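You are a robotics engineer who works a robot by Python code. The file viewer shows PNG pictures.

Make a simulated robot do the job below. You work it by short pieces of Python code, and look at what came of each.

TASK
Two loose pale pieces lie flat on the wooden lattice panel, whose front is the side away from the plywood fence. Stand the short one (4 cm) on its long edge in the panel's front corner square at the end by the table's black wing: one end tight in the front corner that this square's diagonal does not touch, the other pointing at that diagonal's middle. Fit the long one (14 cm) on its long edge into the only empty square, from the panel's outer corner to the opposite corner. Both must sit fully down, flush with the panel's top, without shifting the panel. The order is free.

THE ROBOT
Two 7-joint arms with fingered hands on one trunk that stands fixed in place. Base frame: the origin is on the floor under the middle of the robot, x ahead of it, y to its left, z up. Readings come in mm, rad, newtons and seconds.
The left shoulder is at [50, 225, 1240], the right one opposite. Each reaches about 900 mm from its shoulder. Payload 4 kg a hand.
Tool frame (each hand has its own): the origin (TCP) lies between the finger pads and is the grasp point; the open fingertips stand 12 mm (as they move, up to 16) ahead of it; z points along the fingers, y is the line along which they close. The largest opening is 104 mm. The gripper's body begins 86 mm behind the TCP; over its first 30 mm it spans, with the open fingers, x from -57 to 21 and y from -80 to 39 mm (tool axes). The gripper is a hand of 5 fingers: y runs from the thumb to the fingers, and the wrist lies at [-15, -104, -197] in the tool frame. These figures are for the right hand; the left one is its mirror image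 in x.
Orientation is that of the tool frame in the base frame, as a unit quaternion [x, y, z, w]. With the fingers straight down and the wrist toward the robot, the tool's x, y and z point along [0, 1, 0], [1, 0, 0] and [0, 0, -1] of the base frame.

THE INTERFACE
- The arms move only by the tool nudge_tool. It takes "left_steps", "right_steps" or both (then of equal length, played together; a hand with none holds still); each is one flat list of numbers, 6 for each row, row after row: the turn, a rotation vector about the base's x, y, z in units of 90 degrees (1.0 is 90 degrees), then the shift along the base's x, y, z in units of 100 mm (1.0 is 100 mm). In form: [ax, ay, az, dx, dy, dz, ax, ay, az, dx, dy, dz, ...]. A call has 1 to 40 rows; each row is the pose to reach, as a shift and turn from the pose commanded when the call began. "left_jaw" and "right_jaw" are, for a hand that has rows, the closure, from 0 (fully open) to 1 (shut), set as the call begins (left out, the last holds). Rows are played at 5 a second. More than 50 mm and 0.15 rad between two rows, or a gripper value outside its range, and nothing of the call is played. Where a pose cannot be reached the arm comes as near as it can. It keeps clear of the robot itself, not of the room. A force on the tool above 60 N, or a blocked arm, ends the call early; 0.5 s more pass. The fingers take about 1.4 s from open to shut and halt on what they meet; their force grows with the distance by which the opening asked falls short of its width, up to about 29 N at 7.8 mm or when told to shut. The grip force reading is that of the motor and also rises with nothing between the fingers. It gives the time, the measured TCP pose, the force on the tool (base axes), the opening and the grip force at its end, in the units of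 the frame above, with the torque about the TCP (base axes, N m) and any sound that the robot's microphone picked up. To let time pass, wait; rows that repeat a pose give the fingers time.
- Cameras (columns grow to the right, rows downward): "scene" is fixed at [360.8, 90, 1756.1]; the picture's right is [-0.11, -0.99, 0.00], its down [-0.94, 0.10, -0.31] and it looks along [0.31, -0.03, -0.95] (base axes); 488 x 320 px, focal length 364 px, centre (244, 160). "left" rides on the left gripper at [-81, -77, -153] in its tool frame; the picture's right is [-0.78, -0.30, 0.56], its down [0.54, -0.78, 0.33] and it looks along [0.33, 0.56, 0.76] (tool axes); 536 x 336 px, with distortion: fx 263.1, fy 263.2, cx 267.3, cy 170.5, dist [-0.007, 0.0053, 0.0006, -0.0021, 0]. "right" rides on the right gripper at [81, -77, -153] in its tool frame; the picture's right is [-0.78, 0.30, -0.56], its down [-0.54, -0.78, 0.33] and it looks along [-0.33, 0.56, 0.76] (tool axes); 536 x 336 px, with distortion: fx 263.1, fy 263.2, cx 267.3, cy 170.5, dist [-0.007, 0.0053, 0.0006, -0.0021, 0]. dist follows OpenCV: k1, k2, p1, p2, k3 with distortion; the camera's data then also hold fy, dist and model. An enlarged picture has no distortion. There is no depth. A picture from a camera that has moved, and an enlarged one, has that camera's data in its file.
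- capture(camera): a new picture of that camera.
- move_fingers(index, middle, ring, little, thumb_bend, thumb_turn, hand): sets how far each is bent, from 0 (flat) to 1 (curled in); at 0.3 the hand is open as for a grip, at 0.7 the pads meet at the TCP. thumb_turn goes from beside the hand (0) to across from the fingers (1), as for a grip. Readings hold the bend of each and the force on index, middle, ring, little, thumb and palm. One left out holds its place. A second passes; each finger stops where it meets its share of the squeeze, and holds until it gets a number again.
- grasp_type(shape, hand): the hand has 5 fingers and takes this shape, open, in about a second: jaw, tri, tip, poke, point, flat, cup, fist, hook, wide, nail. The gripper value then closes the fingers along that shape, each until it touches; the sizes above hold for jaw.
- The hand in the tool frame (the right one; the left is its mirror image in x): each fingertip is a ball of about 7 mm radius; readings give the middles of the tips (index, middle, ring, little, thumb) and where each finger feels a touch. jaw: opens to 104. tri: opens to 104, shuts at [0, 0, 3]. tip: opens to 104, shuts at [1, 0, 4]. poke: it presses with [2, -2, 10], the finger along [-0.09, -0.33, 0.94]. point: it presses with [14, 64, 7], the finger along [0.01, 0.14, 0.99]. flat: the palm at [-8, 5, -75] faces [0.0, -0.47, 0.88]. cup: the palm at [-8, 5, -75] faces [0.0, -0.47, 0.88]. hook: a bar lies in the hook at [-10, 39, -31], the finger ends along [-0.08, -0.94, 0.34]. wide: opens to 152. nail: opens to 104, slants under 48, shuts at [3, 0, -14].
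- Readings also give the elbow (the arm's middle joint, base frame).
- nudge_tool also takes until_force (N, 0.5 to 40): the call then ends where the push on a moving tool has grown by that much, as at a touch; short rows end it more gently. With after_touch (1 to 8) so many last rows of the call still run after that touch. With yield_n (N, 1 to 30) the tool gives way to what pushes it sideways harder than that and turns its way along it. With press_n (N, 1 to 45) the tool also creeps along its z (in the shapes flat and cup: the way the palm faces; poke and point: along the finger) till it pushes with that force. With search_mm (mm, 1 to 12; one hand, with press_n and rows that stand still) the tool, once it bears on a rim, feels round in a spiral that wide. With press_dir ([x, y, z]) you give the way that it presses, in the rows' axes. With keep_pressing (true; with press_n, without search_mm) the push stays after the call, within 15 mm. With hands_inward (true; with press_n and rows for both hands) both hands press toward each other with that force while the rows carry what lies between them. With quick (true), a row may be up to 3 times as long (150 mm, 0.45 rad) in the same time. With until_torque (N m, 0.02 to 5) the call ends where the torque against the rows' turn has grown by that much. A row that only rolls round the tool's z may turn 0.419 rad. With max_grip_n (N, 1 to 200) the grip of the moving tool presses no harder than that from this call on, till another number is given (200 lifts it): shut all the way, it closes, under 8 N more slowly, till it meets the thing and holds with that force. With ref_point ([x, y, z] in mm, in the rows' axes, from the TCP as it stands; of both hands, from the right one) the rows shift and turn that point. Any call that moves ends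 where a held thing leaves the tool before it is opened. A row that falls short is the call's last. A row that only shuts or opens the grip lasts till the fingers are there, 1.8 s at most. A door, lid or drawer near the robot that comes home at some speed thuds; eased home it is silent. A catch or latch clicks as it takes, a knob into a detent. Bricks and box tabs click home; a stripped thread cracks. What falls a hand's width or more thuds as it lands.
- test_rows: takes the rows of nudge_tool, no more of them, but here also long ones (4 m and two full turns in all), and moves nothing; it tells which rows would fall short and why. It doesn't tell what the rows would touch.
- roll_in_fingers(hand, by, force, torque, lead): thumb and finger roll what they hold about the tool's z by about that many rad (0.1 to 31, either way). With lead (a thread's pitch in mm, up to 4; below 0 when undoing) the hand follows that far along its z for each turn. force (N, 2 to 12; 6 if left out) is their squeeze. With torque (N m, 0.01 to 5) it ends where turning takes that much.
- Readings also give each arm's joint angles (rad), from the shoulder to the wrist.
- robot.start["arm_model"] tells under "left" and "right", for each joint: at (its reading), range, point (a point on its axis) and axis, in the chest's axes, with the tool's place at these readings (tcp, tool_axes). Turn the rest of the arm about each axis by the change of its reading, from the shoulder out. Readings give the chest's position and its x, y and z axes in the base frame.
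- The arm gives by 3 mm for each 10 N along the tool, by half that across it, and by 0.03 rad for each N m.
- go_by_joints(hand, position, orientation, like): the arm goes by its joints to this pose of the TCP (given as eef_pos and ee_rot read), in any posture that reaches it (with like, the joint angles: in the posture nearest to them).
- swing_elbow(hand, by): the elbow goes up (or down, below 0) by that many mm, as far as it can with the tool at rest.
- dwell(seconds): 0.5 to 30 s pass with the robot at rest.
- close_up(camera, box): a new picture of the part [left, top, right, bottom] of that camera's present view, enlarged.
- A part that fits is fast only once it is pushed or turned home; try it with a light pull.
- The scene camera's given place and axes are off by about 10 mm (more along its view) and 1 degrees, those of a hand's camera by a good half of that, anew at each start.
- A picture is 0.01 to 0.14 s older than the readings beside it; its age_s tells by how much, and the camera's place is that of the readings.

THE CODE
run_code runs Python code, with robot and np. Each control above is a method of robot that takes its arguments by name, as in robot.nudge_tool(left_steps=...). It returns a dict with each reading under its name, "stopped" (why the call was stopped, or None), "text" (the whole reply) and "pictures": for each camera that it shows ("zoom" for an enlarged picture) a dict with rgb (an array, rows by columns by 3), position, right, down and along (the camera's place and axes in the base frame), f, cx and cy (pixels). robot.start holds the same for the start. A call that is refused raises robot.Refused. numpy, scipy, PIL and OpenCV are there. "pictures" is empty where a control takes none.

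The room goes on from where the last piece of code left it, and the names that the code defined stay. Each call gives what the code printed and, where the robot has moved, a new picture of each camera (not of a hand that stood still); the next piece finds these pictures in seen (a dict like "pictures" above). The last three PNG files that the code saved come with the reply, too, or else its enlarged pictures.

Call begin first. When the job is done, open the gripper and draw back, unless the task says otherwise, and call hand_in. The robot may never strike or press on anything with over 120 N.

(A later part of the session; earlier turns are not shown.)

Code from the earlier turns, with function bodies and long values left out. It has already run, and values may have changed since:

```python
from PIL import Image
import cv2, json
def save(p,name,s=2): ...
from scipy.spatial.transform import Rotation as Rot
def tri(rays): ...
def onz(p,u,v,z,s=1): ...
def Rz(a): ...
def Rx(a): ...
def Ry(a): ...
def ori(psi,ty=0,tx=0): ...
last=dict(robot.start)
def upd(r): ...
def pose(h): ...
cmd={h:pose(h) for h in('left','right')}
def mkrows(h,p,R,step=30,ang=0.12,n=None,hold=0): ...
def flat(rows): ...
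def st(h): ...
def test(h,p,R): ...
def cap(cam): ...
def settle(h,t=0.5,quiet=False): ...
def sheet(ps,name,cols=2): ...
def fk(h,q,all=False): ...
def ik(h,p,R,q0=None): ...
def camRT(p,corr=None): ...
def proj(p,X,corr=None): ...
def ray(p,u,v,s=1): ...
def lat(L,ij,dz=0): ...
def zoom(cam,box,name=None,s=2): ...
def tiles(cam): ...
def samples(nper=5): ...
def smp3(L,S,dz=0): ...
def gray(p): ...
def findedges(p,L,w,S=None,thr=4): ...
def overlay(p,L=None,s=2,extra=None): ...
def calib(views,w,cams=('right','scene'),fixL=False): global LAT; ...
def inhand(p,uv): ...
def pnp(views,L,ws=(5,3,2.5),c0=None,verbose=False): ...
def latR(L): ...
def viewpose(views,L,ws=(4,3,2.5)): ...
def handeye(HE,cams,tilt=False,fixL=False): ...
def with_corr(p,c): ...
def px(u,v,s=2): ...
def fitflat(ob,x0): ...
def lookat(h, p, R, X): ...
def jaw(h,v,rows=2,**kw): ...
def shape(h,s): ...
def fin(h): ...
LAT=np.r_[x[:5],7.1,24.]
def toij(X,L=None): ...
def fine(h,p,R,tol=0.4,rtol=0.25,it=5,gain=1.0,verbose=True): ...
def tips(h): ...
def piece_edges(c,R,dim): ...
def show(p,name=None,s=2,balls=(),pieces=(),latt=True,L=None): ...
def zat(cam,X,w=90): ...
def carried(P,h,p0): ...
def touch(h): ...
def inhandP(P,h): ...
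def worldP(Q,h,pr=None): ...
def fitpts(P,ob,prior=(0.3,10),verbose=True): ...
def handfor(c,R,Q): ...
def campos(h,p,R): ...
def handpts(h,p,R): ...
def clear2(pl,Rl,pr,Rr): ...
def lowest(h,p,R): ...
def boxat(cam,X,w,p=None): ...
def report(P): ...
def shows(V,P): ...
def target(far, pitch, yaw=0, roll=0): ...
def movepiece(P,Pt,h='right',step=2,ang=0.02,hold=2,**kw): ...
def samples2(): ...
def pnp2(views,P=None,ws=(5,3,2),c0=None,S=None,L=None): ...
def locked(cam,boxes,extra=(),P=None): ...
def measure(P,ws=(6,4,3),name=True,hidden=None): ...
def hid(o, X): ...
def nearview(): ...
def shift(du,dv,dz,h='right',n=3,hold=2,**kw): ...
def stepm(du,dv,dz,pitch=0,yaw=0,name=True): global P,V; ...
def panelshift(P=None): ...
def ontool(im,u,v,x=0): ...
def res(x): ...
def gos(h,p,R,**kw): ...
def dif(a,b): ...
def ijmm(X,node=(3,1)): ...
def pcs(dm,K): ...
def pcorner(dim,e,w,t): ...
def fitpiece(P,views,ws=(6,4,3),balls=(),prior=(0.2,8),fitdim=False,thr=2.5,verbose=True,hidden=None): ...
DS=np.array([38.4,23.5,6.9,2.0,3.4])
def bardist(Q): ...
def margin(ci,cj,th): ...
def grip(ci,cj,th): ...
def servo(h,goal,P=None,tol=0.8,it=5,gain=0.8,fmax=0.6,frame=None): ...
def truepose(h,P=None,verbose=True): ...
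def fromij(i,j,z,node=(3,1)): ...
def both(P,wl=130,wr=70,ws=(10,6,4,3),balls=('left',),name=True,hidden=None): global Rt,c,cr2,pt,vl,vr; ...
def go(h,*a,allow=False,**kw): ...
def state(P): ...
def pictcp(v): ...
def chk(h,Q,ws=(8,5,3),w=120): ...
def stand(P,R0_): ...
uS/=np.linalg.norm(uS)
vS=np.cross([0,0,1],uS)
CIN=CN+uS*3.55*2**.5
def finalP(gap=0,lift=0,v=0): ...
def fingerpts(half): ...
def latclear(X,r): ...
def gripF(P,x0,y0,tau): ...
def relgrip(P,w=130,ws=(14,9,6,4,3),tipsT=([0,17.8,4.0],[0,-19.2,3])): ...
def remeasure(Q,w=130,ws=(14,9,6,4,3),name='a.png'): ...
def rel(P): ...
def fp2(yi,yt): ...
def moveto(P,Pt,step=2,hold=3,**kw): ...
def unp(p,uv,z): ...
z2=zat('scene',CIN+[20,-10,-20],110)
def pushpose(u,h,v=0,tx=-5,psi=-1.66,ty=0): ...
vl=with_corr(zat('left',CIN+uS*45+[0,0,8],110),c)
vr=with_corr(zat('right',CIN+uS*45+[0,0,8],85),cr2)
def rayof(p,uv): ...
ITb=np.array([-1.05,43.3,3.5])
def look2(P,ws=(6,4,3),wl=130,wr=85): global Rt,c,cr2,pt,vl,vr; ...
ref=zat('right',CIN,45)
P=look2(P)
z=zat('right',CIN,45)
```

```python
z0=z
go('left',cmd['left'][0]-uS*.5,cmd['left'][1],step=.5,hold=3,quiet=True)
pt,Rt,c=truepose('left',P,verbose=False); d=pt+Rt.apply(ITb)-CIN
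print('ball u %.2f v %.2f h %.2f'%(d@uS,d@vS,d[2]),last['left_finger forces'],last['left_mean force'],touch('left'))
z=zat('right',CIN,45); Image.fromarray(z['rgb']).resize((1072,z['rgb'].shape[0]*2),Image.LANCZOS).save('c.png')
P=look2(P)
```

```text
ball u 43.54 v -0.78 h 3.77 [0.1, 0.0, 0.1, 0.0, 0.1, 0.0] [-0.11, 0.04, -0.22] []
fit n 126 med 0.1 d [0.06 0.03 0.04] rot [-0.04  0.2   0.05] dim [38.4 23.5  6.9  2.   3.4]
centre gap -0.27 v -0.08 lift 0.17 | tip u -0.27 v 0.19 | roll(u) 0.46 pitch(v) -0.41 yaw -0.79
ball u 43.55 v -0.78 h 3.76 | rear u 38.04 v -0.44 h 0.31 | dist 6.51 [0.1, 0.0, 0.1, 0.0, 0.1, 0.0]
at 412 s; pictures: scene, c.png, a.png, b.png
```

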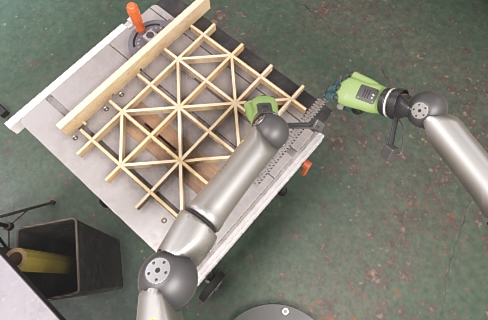

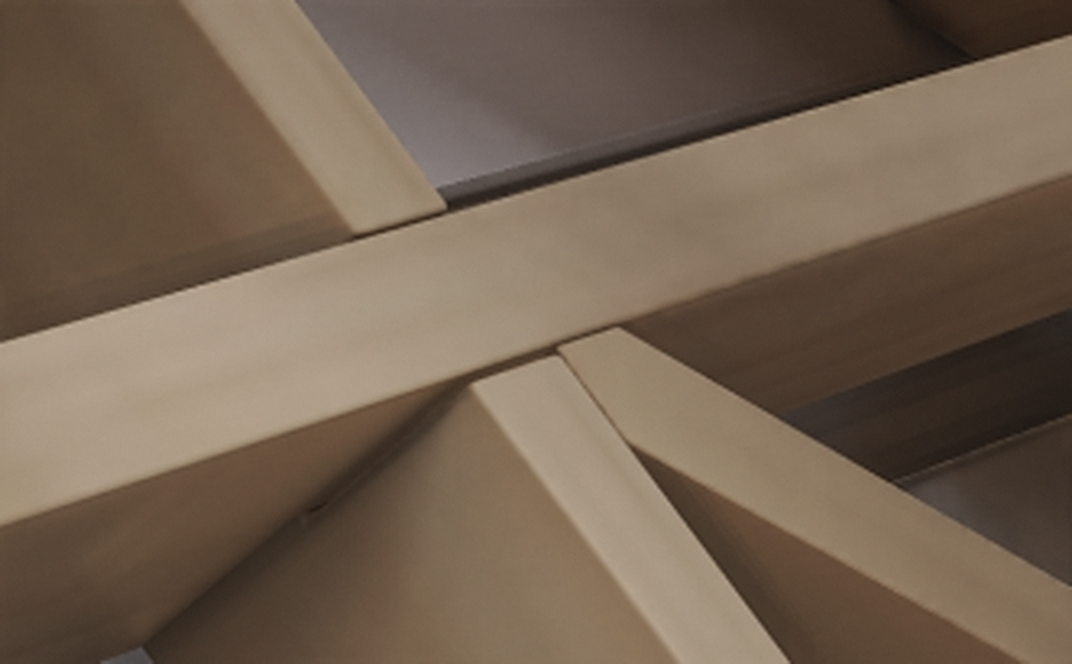

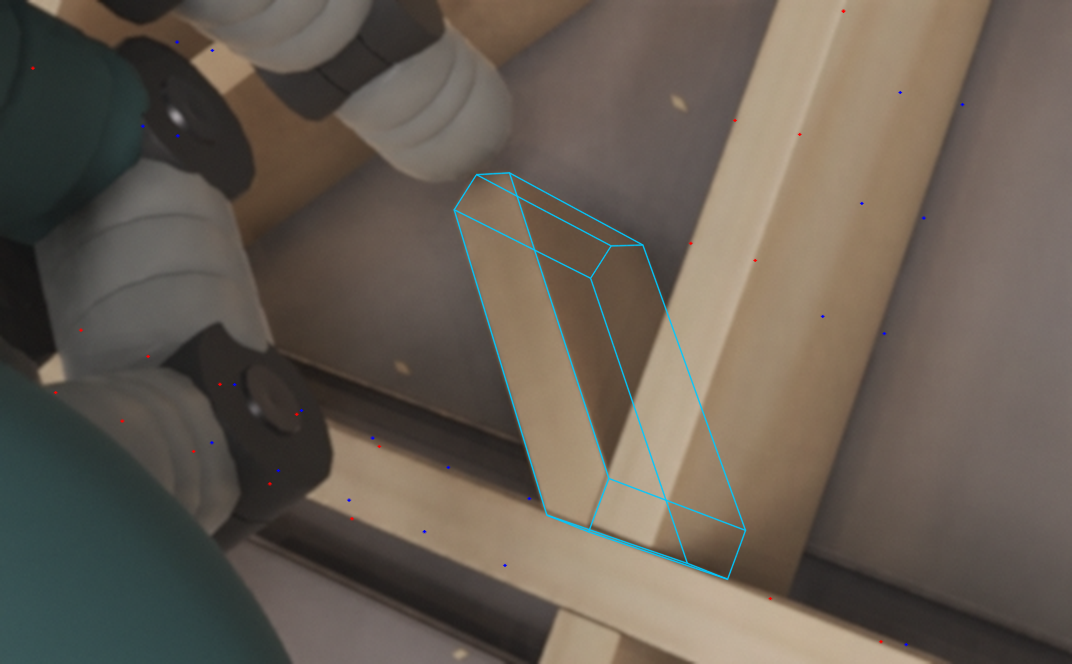

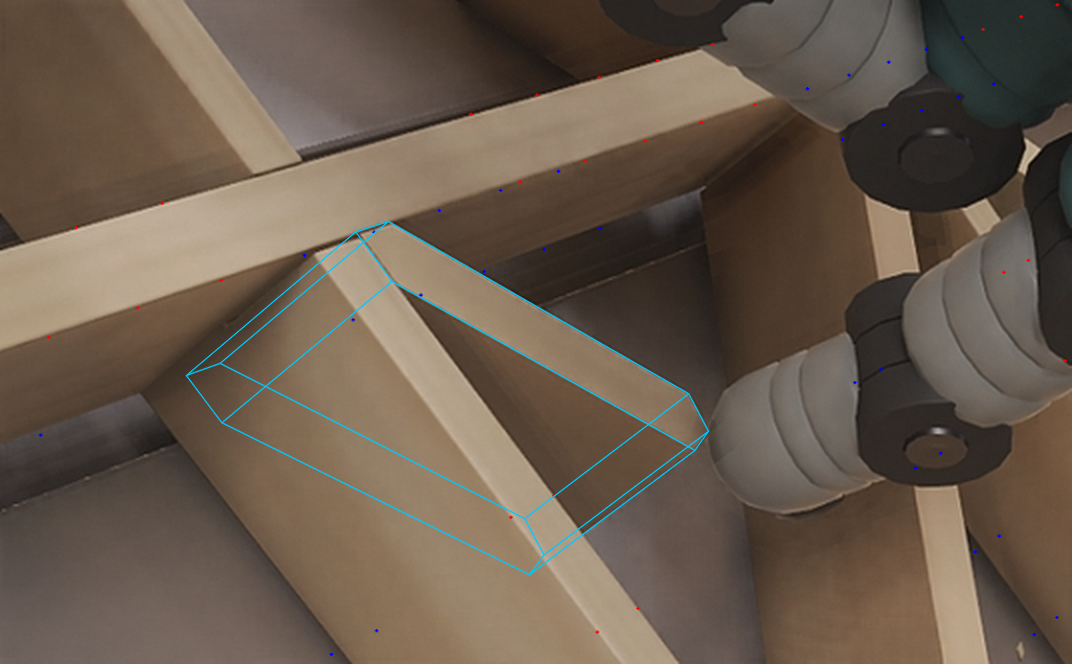

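```python
go('left',cmd['left'][0]+uS*3.5+[0,0,2],cmd['left'][1],step=1.2,hold=0,quiet=True)
go('left',cmd['left'][0]+[0,0,35],cmd['left'][1],step=6,hold=3)
P=look2(P,wl=100,wr=70)
z=zat('right',CIN,45); Image.fromarray(z['rgb']).resize((1072,z['rgb'].shape[0]*2),Image.LANCZOS).save('c.png')
show(vl,'a.png',latt=False); show(vr,'b.png',latt=False)
```

```text
left t 415.1 pos [750.2 -15.  926.3] err [ 0.35 -0.93 -1.04] rerr [0.42 0.26 0.04] F [-1.1, 1.1, 0.4] open 74.4 ff [0.0, 0.0, 0.0, 0.1, 0.0, 0.0] stop None
fit n 144 med 0.12 d [-0.    0.05 -0.06] rot [-0.02  0.08  0.05] dim [38.4 23.5  6.9  2.   3.4]
centre gap -0.27 v -0.14 lift 0.22 | tip u -0.27 v 0.09 | roll(u) 0.47 pitch(v) -0.36 yaw -0.71
ball u 47.22 v -0.81 h 39.64 | rear u 38.06 v -0.48 h 0.34 | dist 40.36 [0.0, 0.0, 0.0, 0.1, 0.0, 0.0]
at 415 s; pictures: scene, left, c.png, a.png, b.png
```

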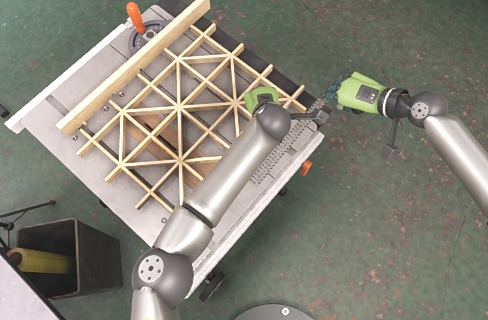

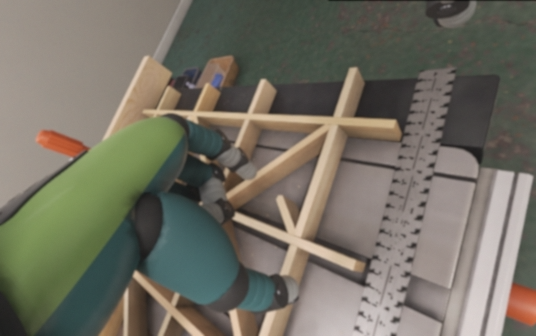

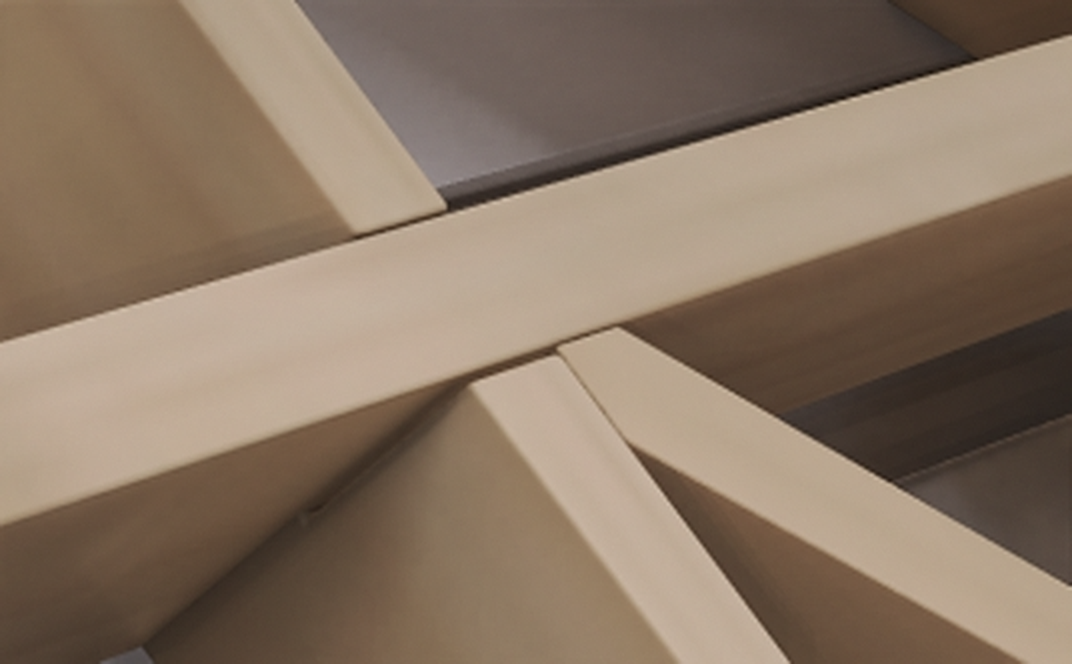

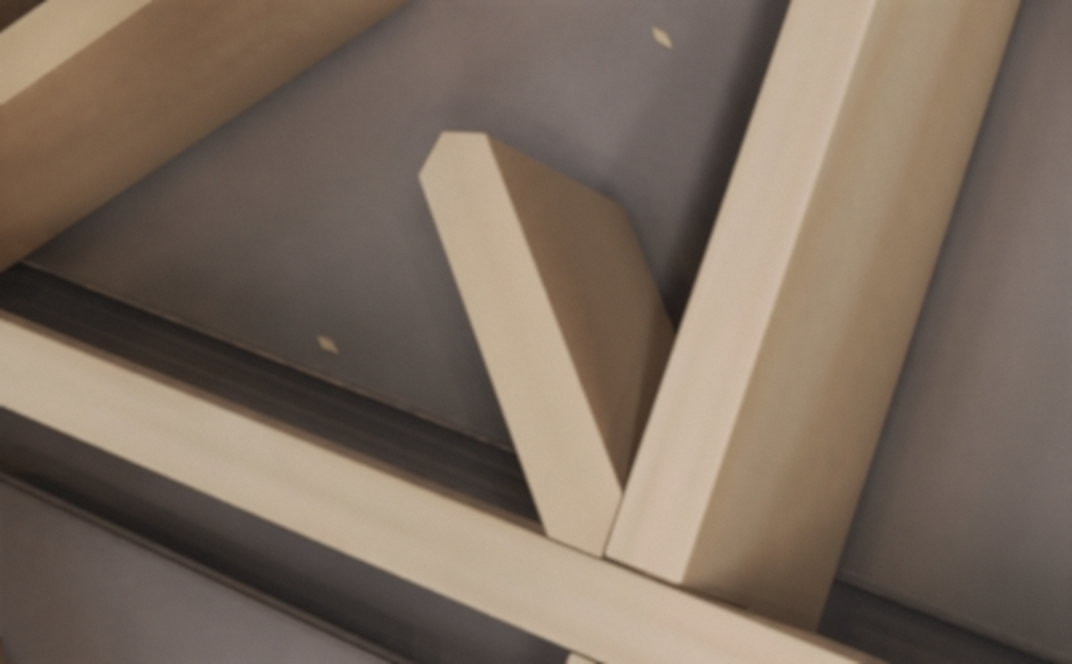

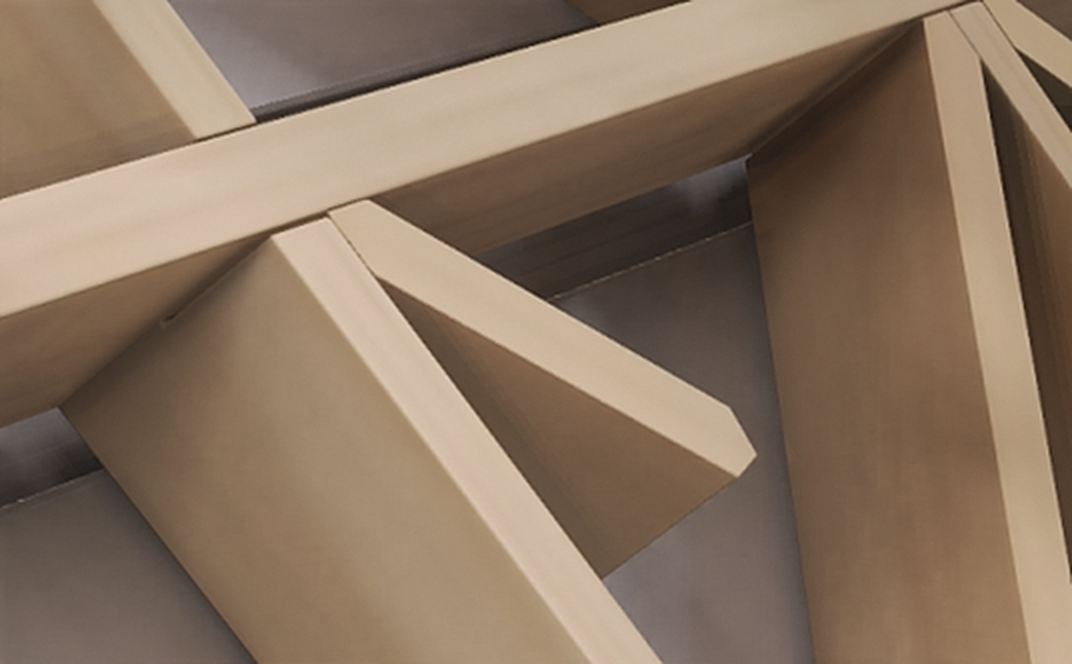

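```python
gos('left',cmd['left'][0]+[-20,10,35],cmd['left'][1],step=15,hold=0)
Rv=ori(-1.66,0,-5); pv=np.array([600,290,965.])
print(lookat('left',pv,Rv,lat(LAT,(.5,.5))))
gos('left',pv,Rv,step=30,ang=.1,hold=3)
pt,Rt,c=truepose('left')
a=with_corr(zat('left',lat(LAT,(.5,.5)),230),c); show(a,'a.png',latt=False)
z1=zat('left',lat(LAT,(0.05,0.05)),70); z2=zat('left',lat(LAT,(.95,.95)),70)
Image.fromarray(np.hstack([z1['rgb'],z2['rgb']])).save('b.png')
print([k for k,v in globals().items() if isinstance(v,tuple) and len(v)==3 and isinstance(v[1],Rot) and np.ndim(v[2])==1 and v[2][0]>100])
```

```text
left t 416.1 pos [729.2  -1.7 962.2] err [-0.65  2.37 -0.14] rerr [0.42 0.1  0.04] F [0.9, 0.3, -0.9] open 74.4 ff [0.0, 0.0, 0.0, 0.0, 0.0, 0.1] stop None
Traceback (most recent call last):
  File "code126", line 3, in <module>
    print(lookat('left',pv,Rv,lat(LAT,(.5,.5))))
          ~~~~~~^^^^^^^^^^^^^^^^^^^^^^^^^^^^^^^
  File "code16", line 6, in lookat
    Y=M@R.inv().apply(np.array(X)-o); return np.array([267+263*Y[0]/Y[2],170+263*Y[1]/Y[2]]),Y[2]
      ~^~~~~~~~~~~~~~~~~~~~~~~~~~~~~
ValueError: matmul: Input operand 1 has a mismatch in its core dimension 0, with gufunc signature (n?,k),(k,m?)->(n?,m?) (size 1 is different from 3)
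at 416 s; pictures: scene, left
```

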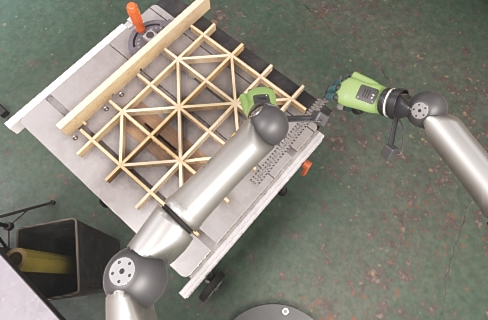

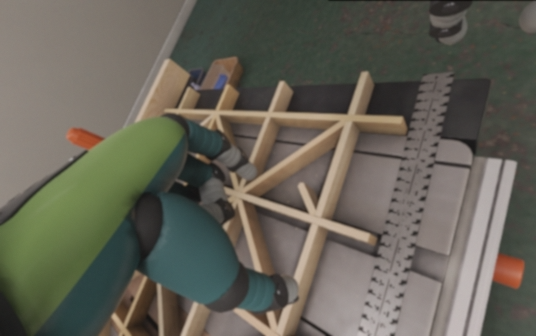

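```python
N=lambda i,j: np.ravel(lat(LAT,(i,j)))
print(lookat('left',pv,Rv,N(.5,.5)))
gos('left',pv,Rv,step=30,ang=.1,hold=3)
pt,Rt,c=truepose('left')
a=with_corr(zat('left',N(.5,.5),230),c); show(a,'a.png',latt=False)
z1=zat('left',N(0.05,0.05),70); z2=zat('left',N(.95,.95),70)
Image.fromarray(np.hstack([z1['rgb'],z2['rgb']])).save('b.png')
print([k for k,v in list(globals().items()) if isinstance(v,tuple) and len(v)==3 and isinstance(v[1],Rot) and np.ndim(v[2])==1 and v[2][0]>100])
```

```text
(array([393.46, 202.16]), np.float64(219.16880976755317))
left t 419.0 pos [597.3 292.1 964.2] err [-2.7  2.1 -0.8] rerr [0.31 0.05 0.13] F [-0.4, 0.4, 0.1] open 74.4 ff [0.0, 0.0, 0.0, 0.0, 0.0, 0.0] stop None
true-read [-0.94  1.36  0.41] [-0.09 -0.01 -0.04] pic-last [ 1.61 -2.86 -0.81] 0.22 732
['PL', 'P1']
at 419 s; pictures: scene, left, a.png, b.png
```

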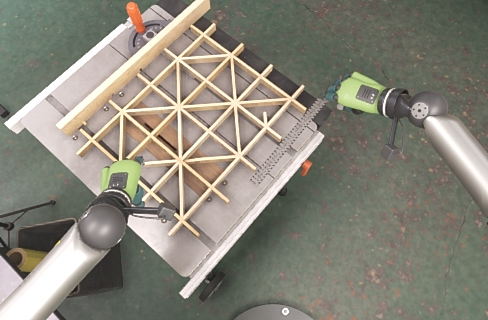

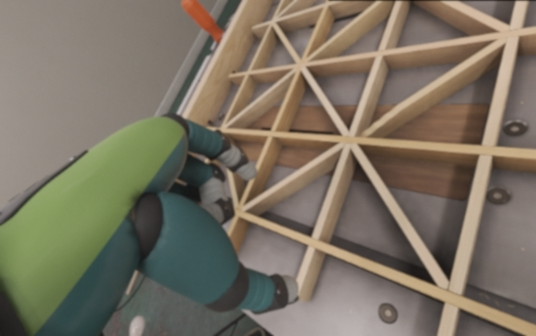

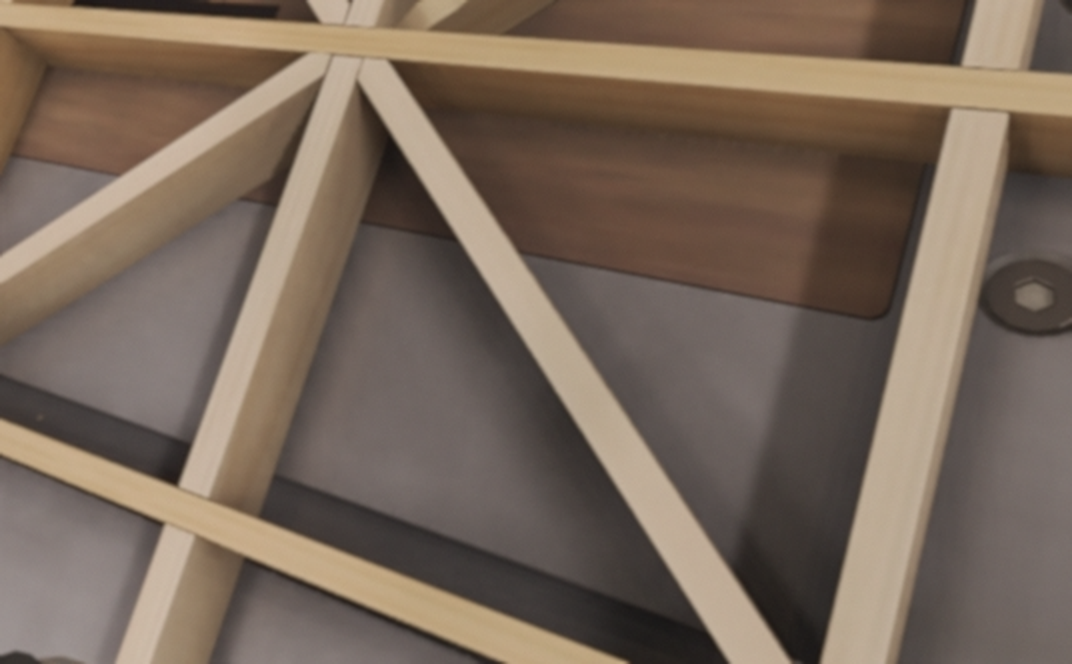

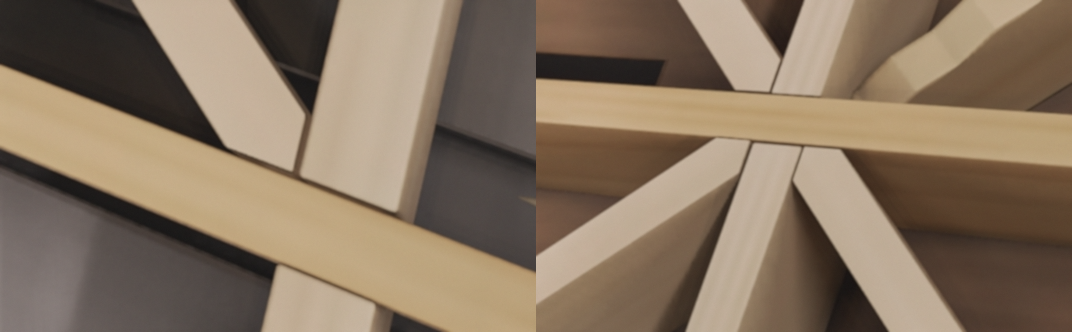

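```python
gos('left',np.array([470,400,1060.]),Rv,step=30,ang=.1,hold=1)
gos('right',cmd['right'][0]+[-10,-30,60],cmd['right'][1],step=25,hold=0)
gos('right',np.array([560,-330,1070.]),ori(20,-5,-10),step=30,ang=.1,hold=1)
jaw('left',0.,rows=3); jaw('right',0.,rows=8)
for nm in ('Z0','Z1','Z2'):
    z=globals()[nm]; print(nm,type(z),[ (k,z[k]) for k in z if k in('box','f','cx','cy','cam')] if isinstance(z,dict) else np.shape(z))
```

```text
left t 420.9 pos [ 469.3  399.7 1060.2] err [-0.7 -0.3  0.2] rerr [0.31 0.05 0.13] F [0.7, -0.5, -0.5] open 74.4 ff [0.0, 0.0, 0.1, 0.0, 0.0, 0.0] stop None
right t 421.8 pos [ 740.2 -206.3 1024.9] err [ 0.2 -1.3 -0.1] rerr [-0.16  0.08 -0.35] F [0.0, 0.2, -0.1] open 19.5 ff [0.1, 0.0, 0.1, 0.0, 0.0, 0.1] stop None
right t 424.0 pos [ 559.8 -328.  1069.9] err [-0.2  2.  -0.1] rerr [ 0.04 -0.24  0.11] F [0.4, 0.5, 0.4] open 19.5 ff [0.1, 0.0, 0.1, 0.0, 0.0, 0.0] stop None
Z0 <class 'dict'> [('f', 495.8), ('cx', 303.9), ('cy', 204.3), ('cam', 'scene')]
Z1 <class 'dict'> [('f', 1059.2), ('cx', 197.5), ('cy', 378.2), ('cam', 'scene')]
Z2 <class 'dict'> [('f', 970.9), ('cx', 428.0), ('cy', 106.7), ('cam', 'scene')]
at 432 s; pictures: scene, right, left
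```

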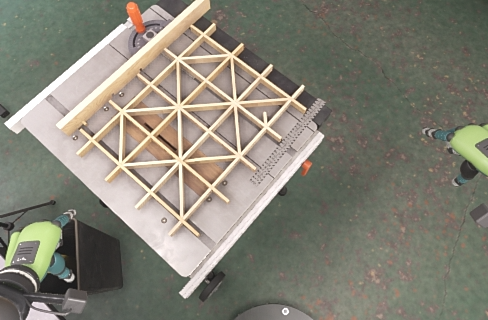

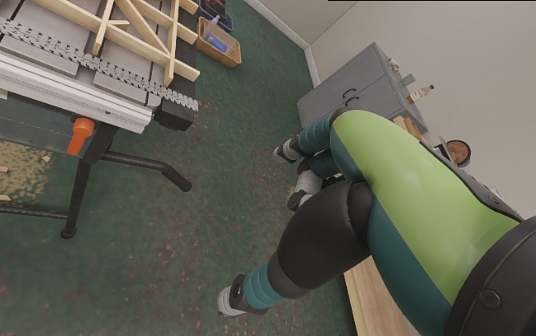

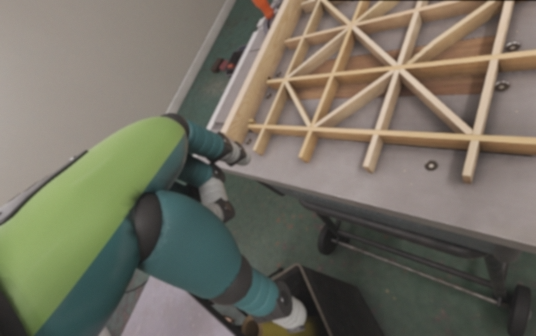

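```python
def boxof(z):
    k=z['f']/364.; H,W=z['rgb'].shape[:2]; l=244-z['cx']/k; t=160-z['cy']/k
    return np.round([l,t,l+W/k,t+H/k])
outs=[]
for nm,f in zip(('Z0','Z1','Z2'),('a.png','b.png','c.png')):
    z=globals()[nm]; n=zoom('scene',boxof(z)); print(boxof(z),n['f'],n['cx'],n['cy'],n['rgb'].shape,z['rgb'].shape)
    a,b=z['rgb'],n['rgb']
    if a.shape==b.shape:
        ga,gb=a.mean(2),b.mean(2); d=np.clip(128+2*(gb-ga),0,255).astype(np.uint8)
        im=np.hstack([a,b,np.dstack([d]*3)])
    else: im=b
    Image.fromarray(im).resize((int(im.shape[1]*1.4),int(im.shape[0]*1.4)),Image.LANCZOS).save(f)
```

```text
[ 21.  10. 379. 245.] 495.8 303.9 204.3 (320, 488, 3) (320, 488, 3)
[176.  30. 344. 140.] 1057.6 197.5 377.9 (320, 488, 3) (320, 488, 3)
[ 84. 120. 266. 240.] 970.9 428.0 106.7 (320, 488, 3) (320, 488, 3)
at 436 s; pictures: none, as the robot has not moved
```

View a.png

```text
The path a.png is not an absolute path, it should start with `/`. Maybe you meant /a.png?
```

```python
for nm,f in zip(('Z0','Z1','Z2'),('cmp0.png','cmp1.png','cmp2.png')):
    z=globals()[nm]; n=zoom('scene',boxof(z))
    Image.fromarray(np.hstack([z['rgb'],n['rgb']])).resize((1074,352),Image.LANCZOS).save(f)
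```

```text
at 439 s; pictures: cmp0.png, cmp1.png, cmp2.png
```

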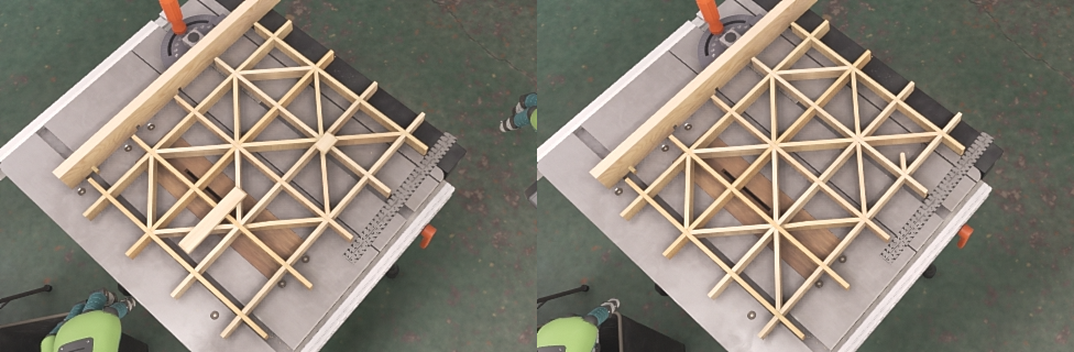

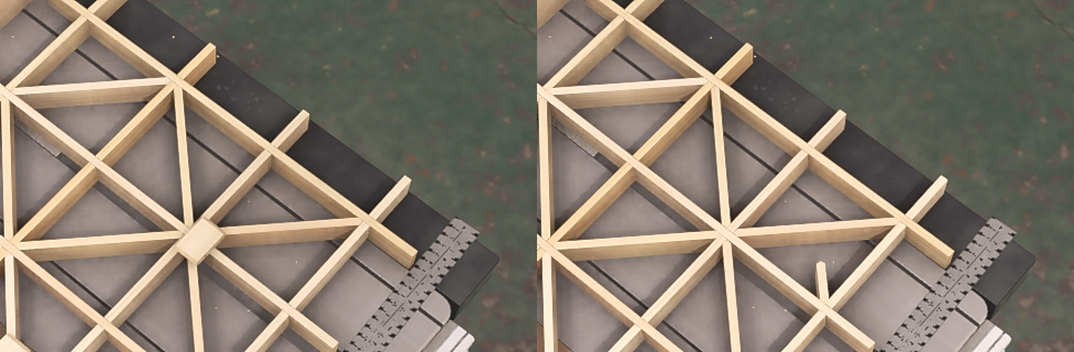

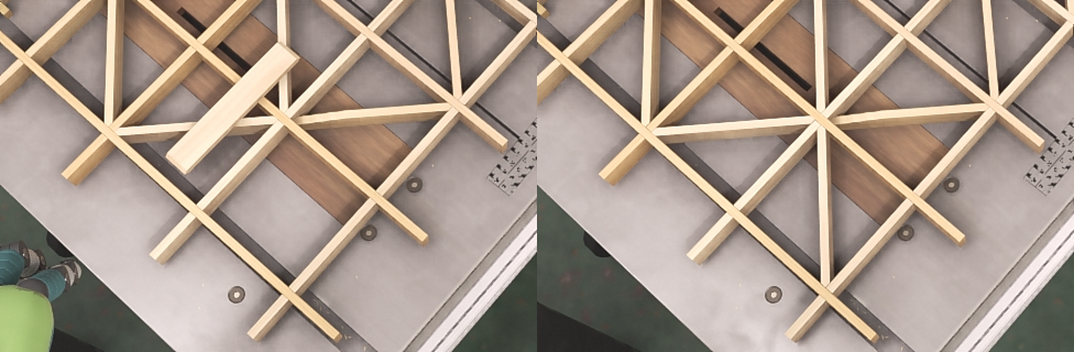

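```python
for nm in ('Z0','Z2'):
    z=globals()[nm]; n=zoom('scene',boxof(z)); k=z['f']/900.
    ga,gb=[cv2.cvtColor(x['rgb'],cv2.COLOR_RGB2GRAY) for x in (z,n)]
    nodes=[(1,0),(2,0),(4,0),(4,1),(4,2),(4,3),(0,3),(0,2),(2,2),(2,1),(0,1)]
    for ij in nodes:
        uv=proj(z,N(*ij))[0]
        if not(20<uv[0]<468 and 20<uv[1]<300): continue
        p1,ok,_=cv2.calcOpticalFlowPyrLK(ga,gb,np.float32([[uv]]),None,winSize=(17,17),maxLevel=1)
        print(nm,ij,np.round((p1[0,0]-uv)/k,2),end=' | ')
    print()
n=zoom('scene',[240,90,310,140]); Image.fromarray(n['rgb']).resize((976,640),Image.LANCZOS).save('final.png')
```

```text
Z0 (1, 0) [0.15 0.3 ] | Z0 (2, 0) [-0.12  0.38] | Z0 (4, 0) [-0.12  0.02] | Z0 (4, 1) [-0.01  0.03] | Z0 (4, 2) [-0.03 -0.04] | Z0 (4, 3) [ 0.02 -0.07] | Z0 (0, 3) [0.36 0.2 ] | Z0 (0, 2) [0.16 0.21] | Z0 (2, 2) [0.01 0.06] | Z0 (2, 1) [0.01 0.16] | Z0 (0, 1) [0.1  0.37] | 
Z2 (1, 0) [0.2  0.36] | Z2 (2, 0) [0.03 0.39] | Z2 (0, 3) [0.22 0.06] | Z2 (0, 2) [0.16 0.19] | Z2 (2, 1) [-0.06  0.15] | Z2 (0, 1) [0.03 0.38] |
at 441 s; pictures: final.png
```

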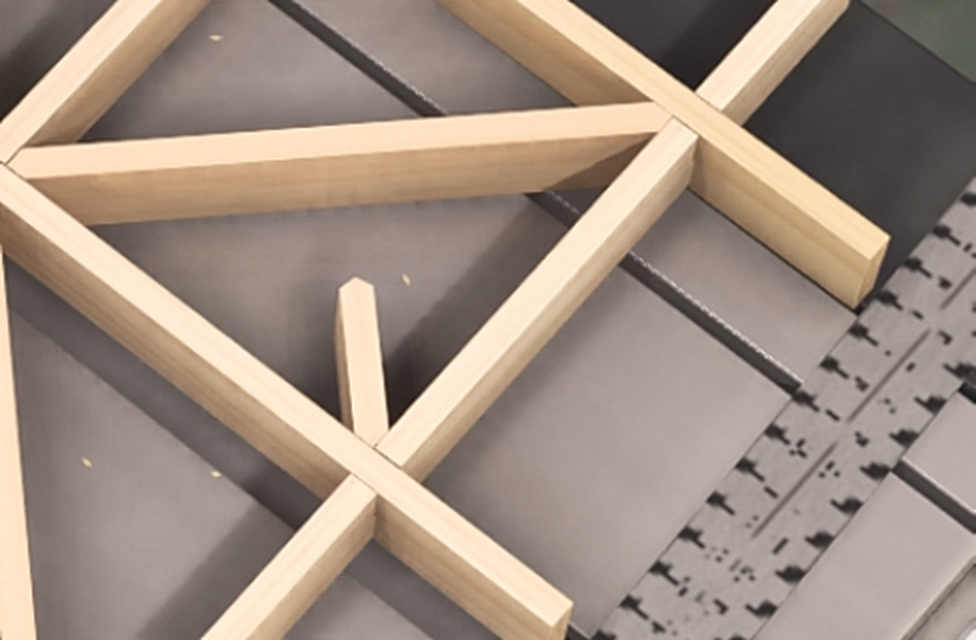

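Request:
hand_in()

```text
Handed in.
```

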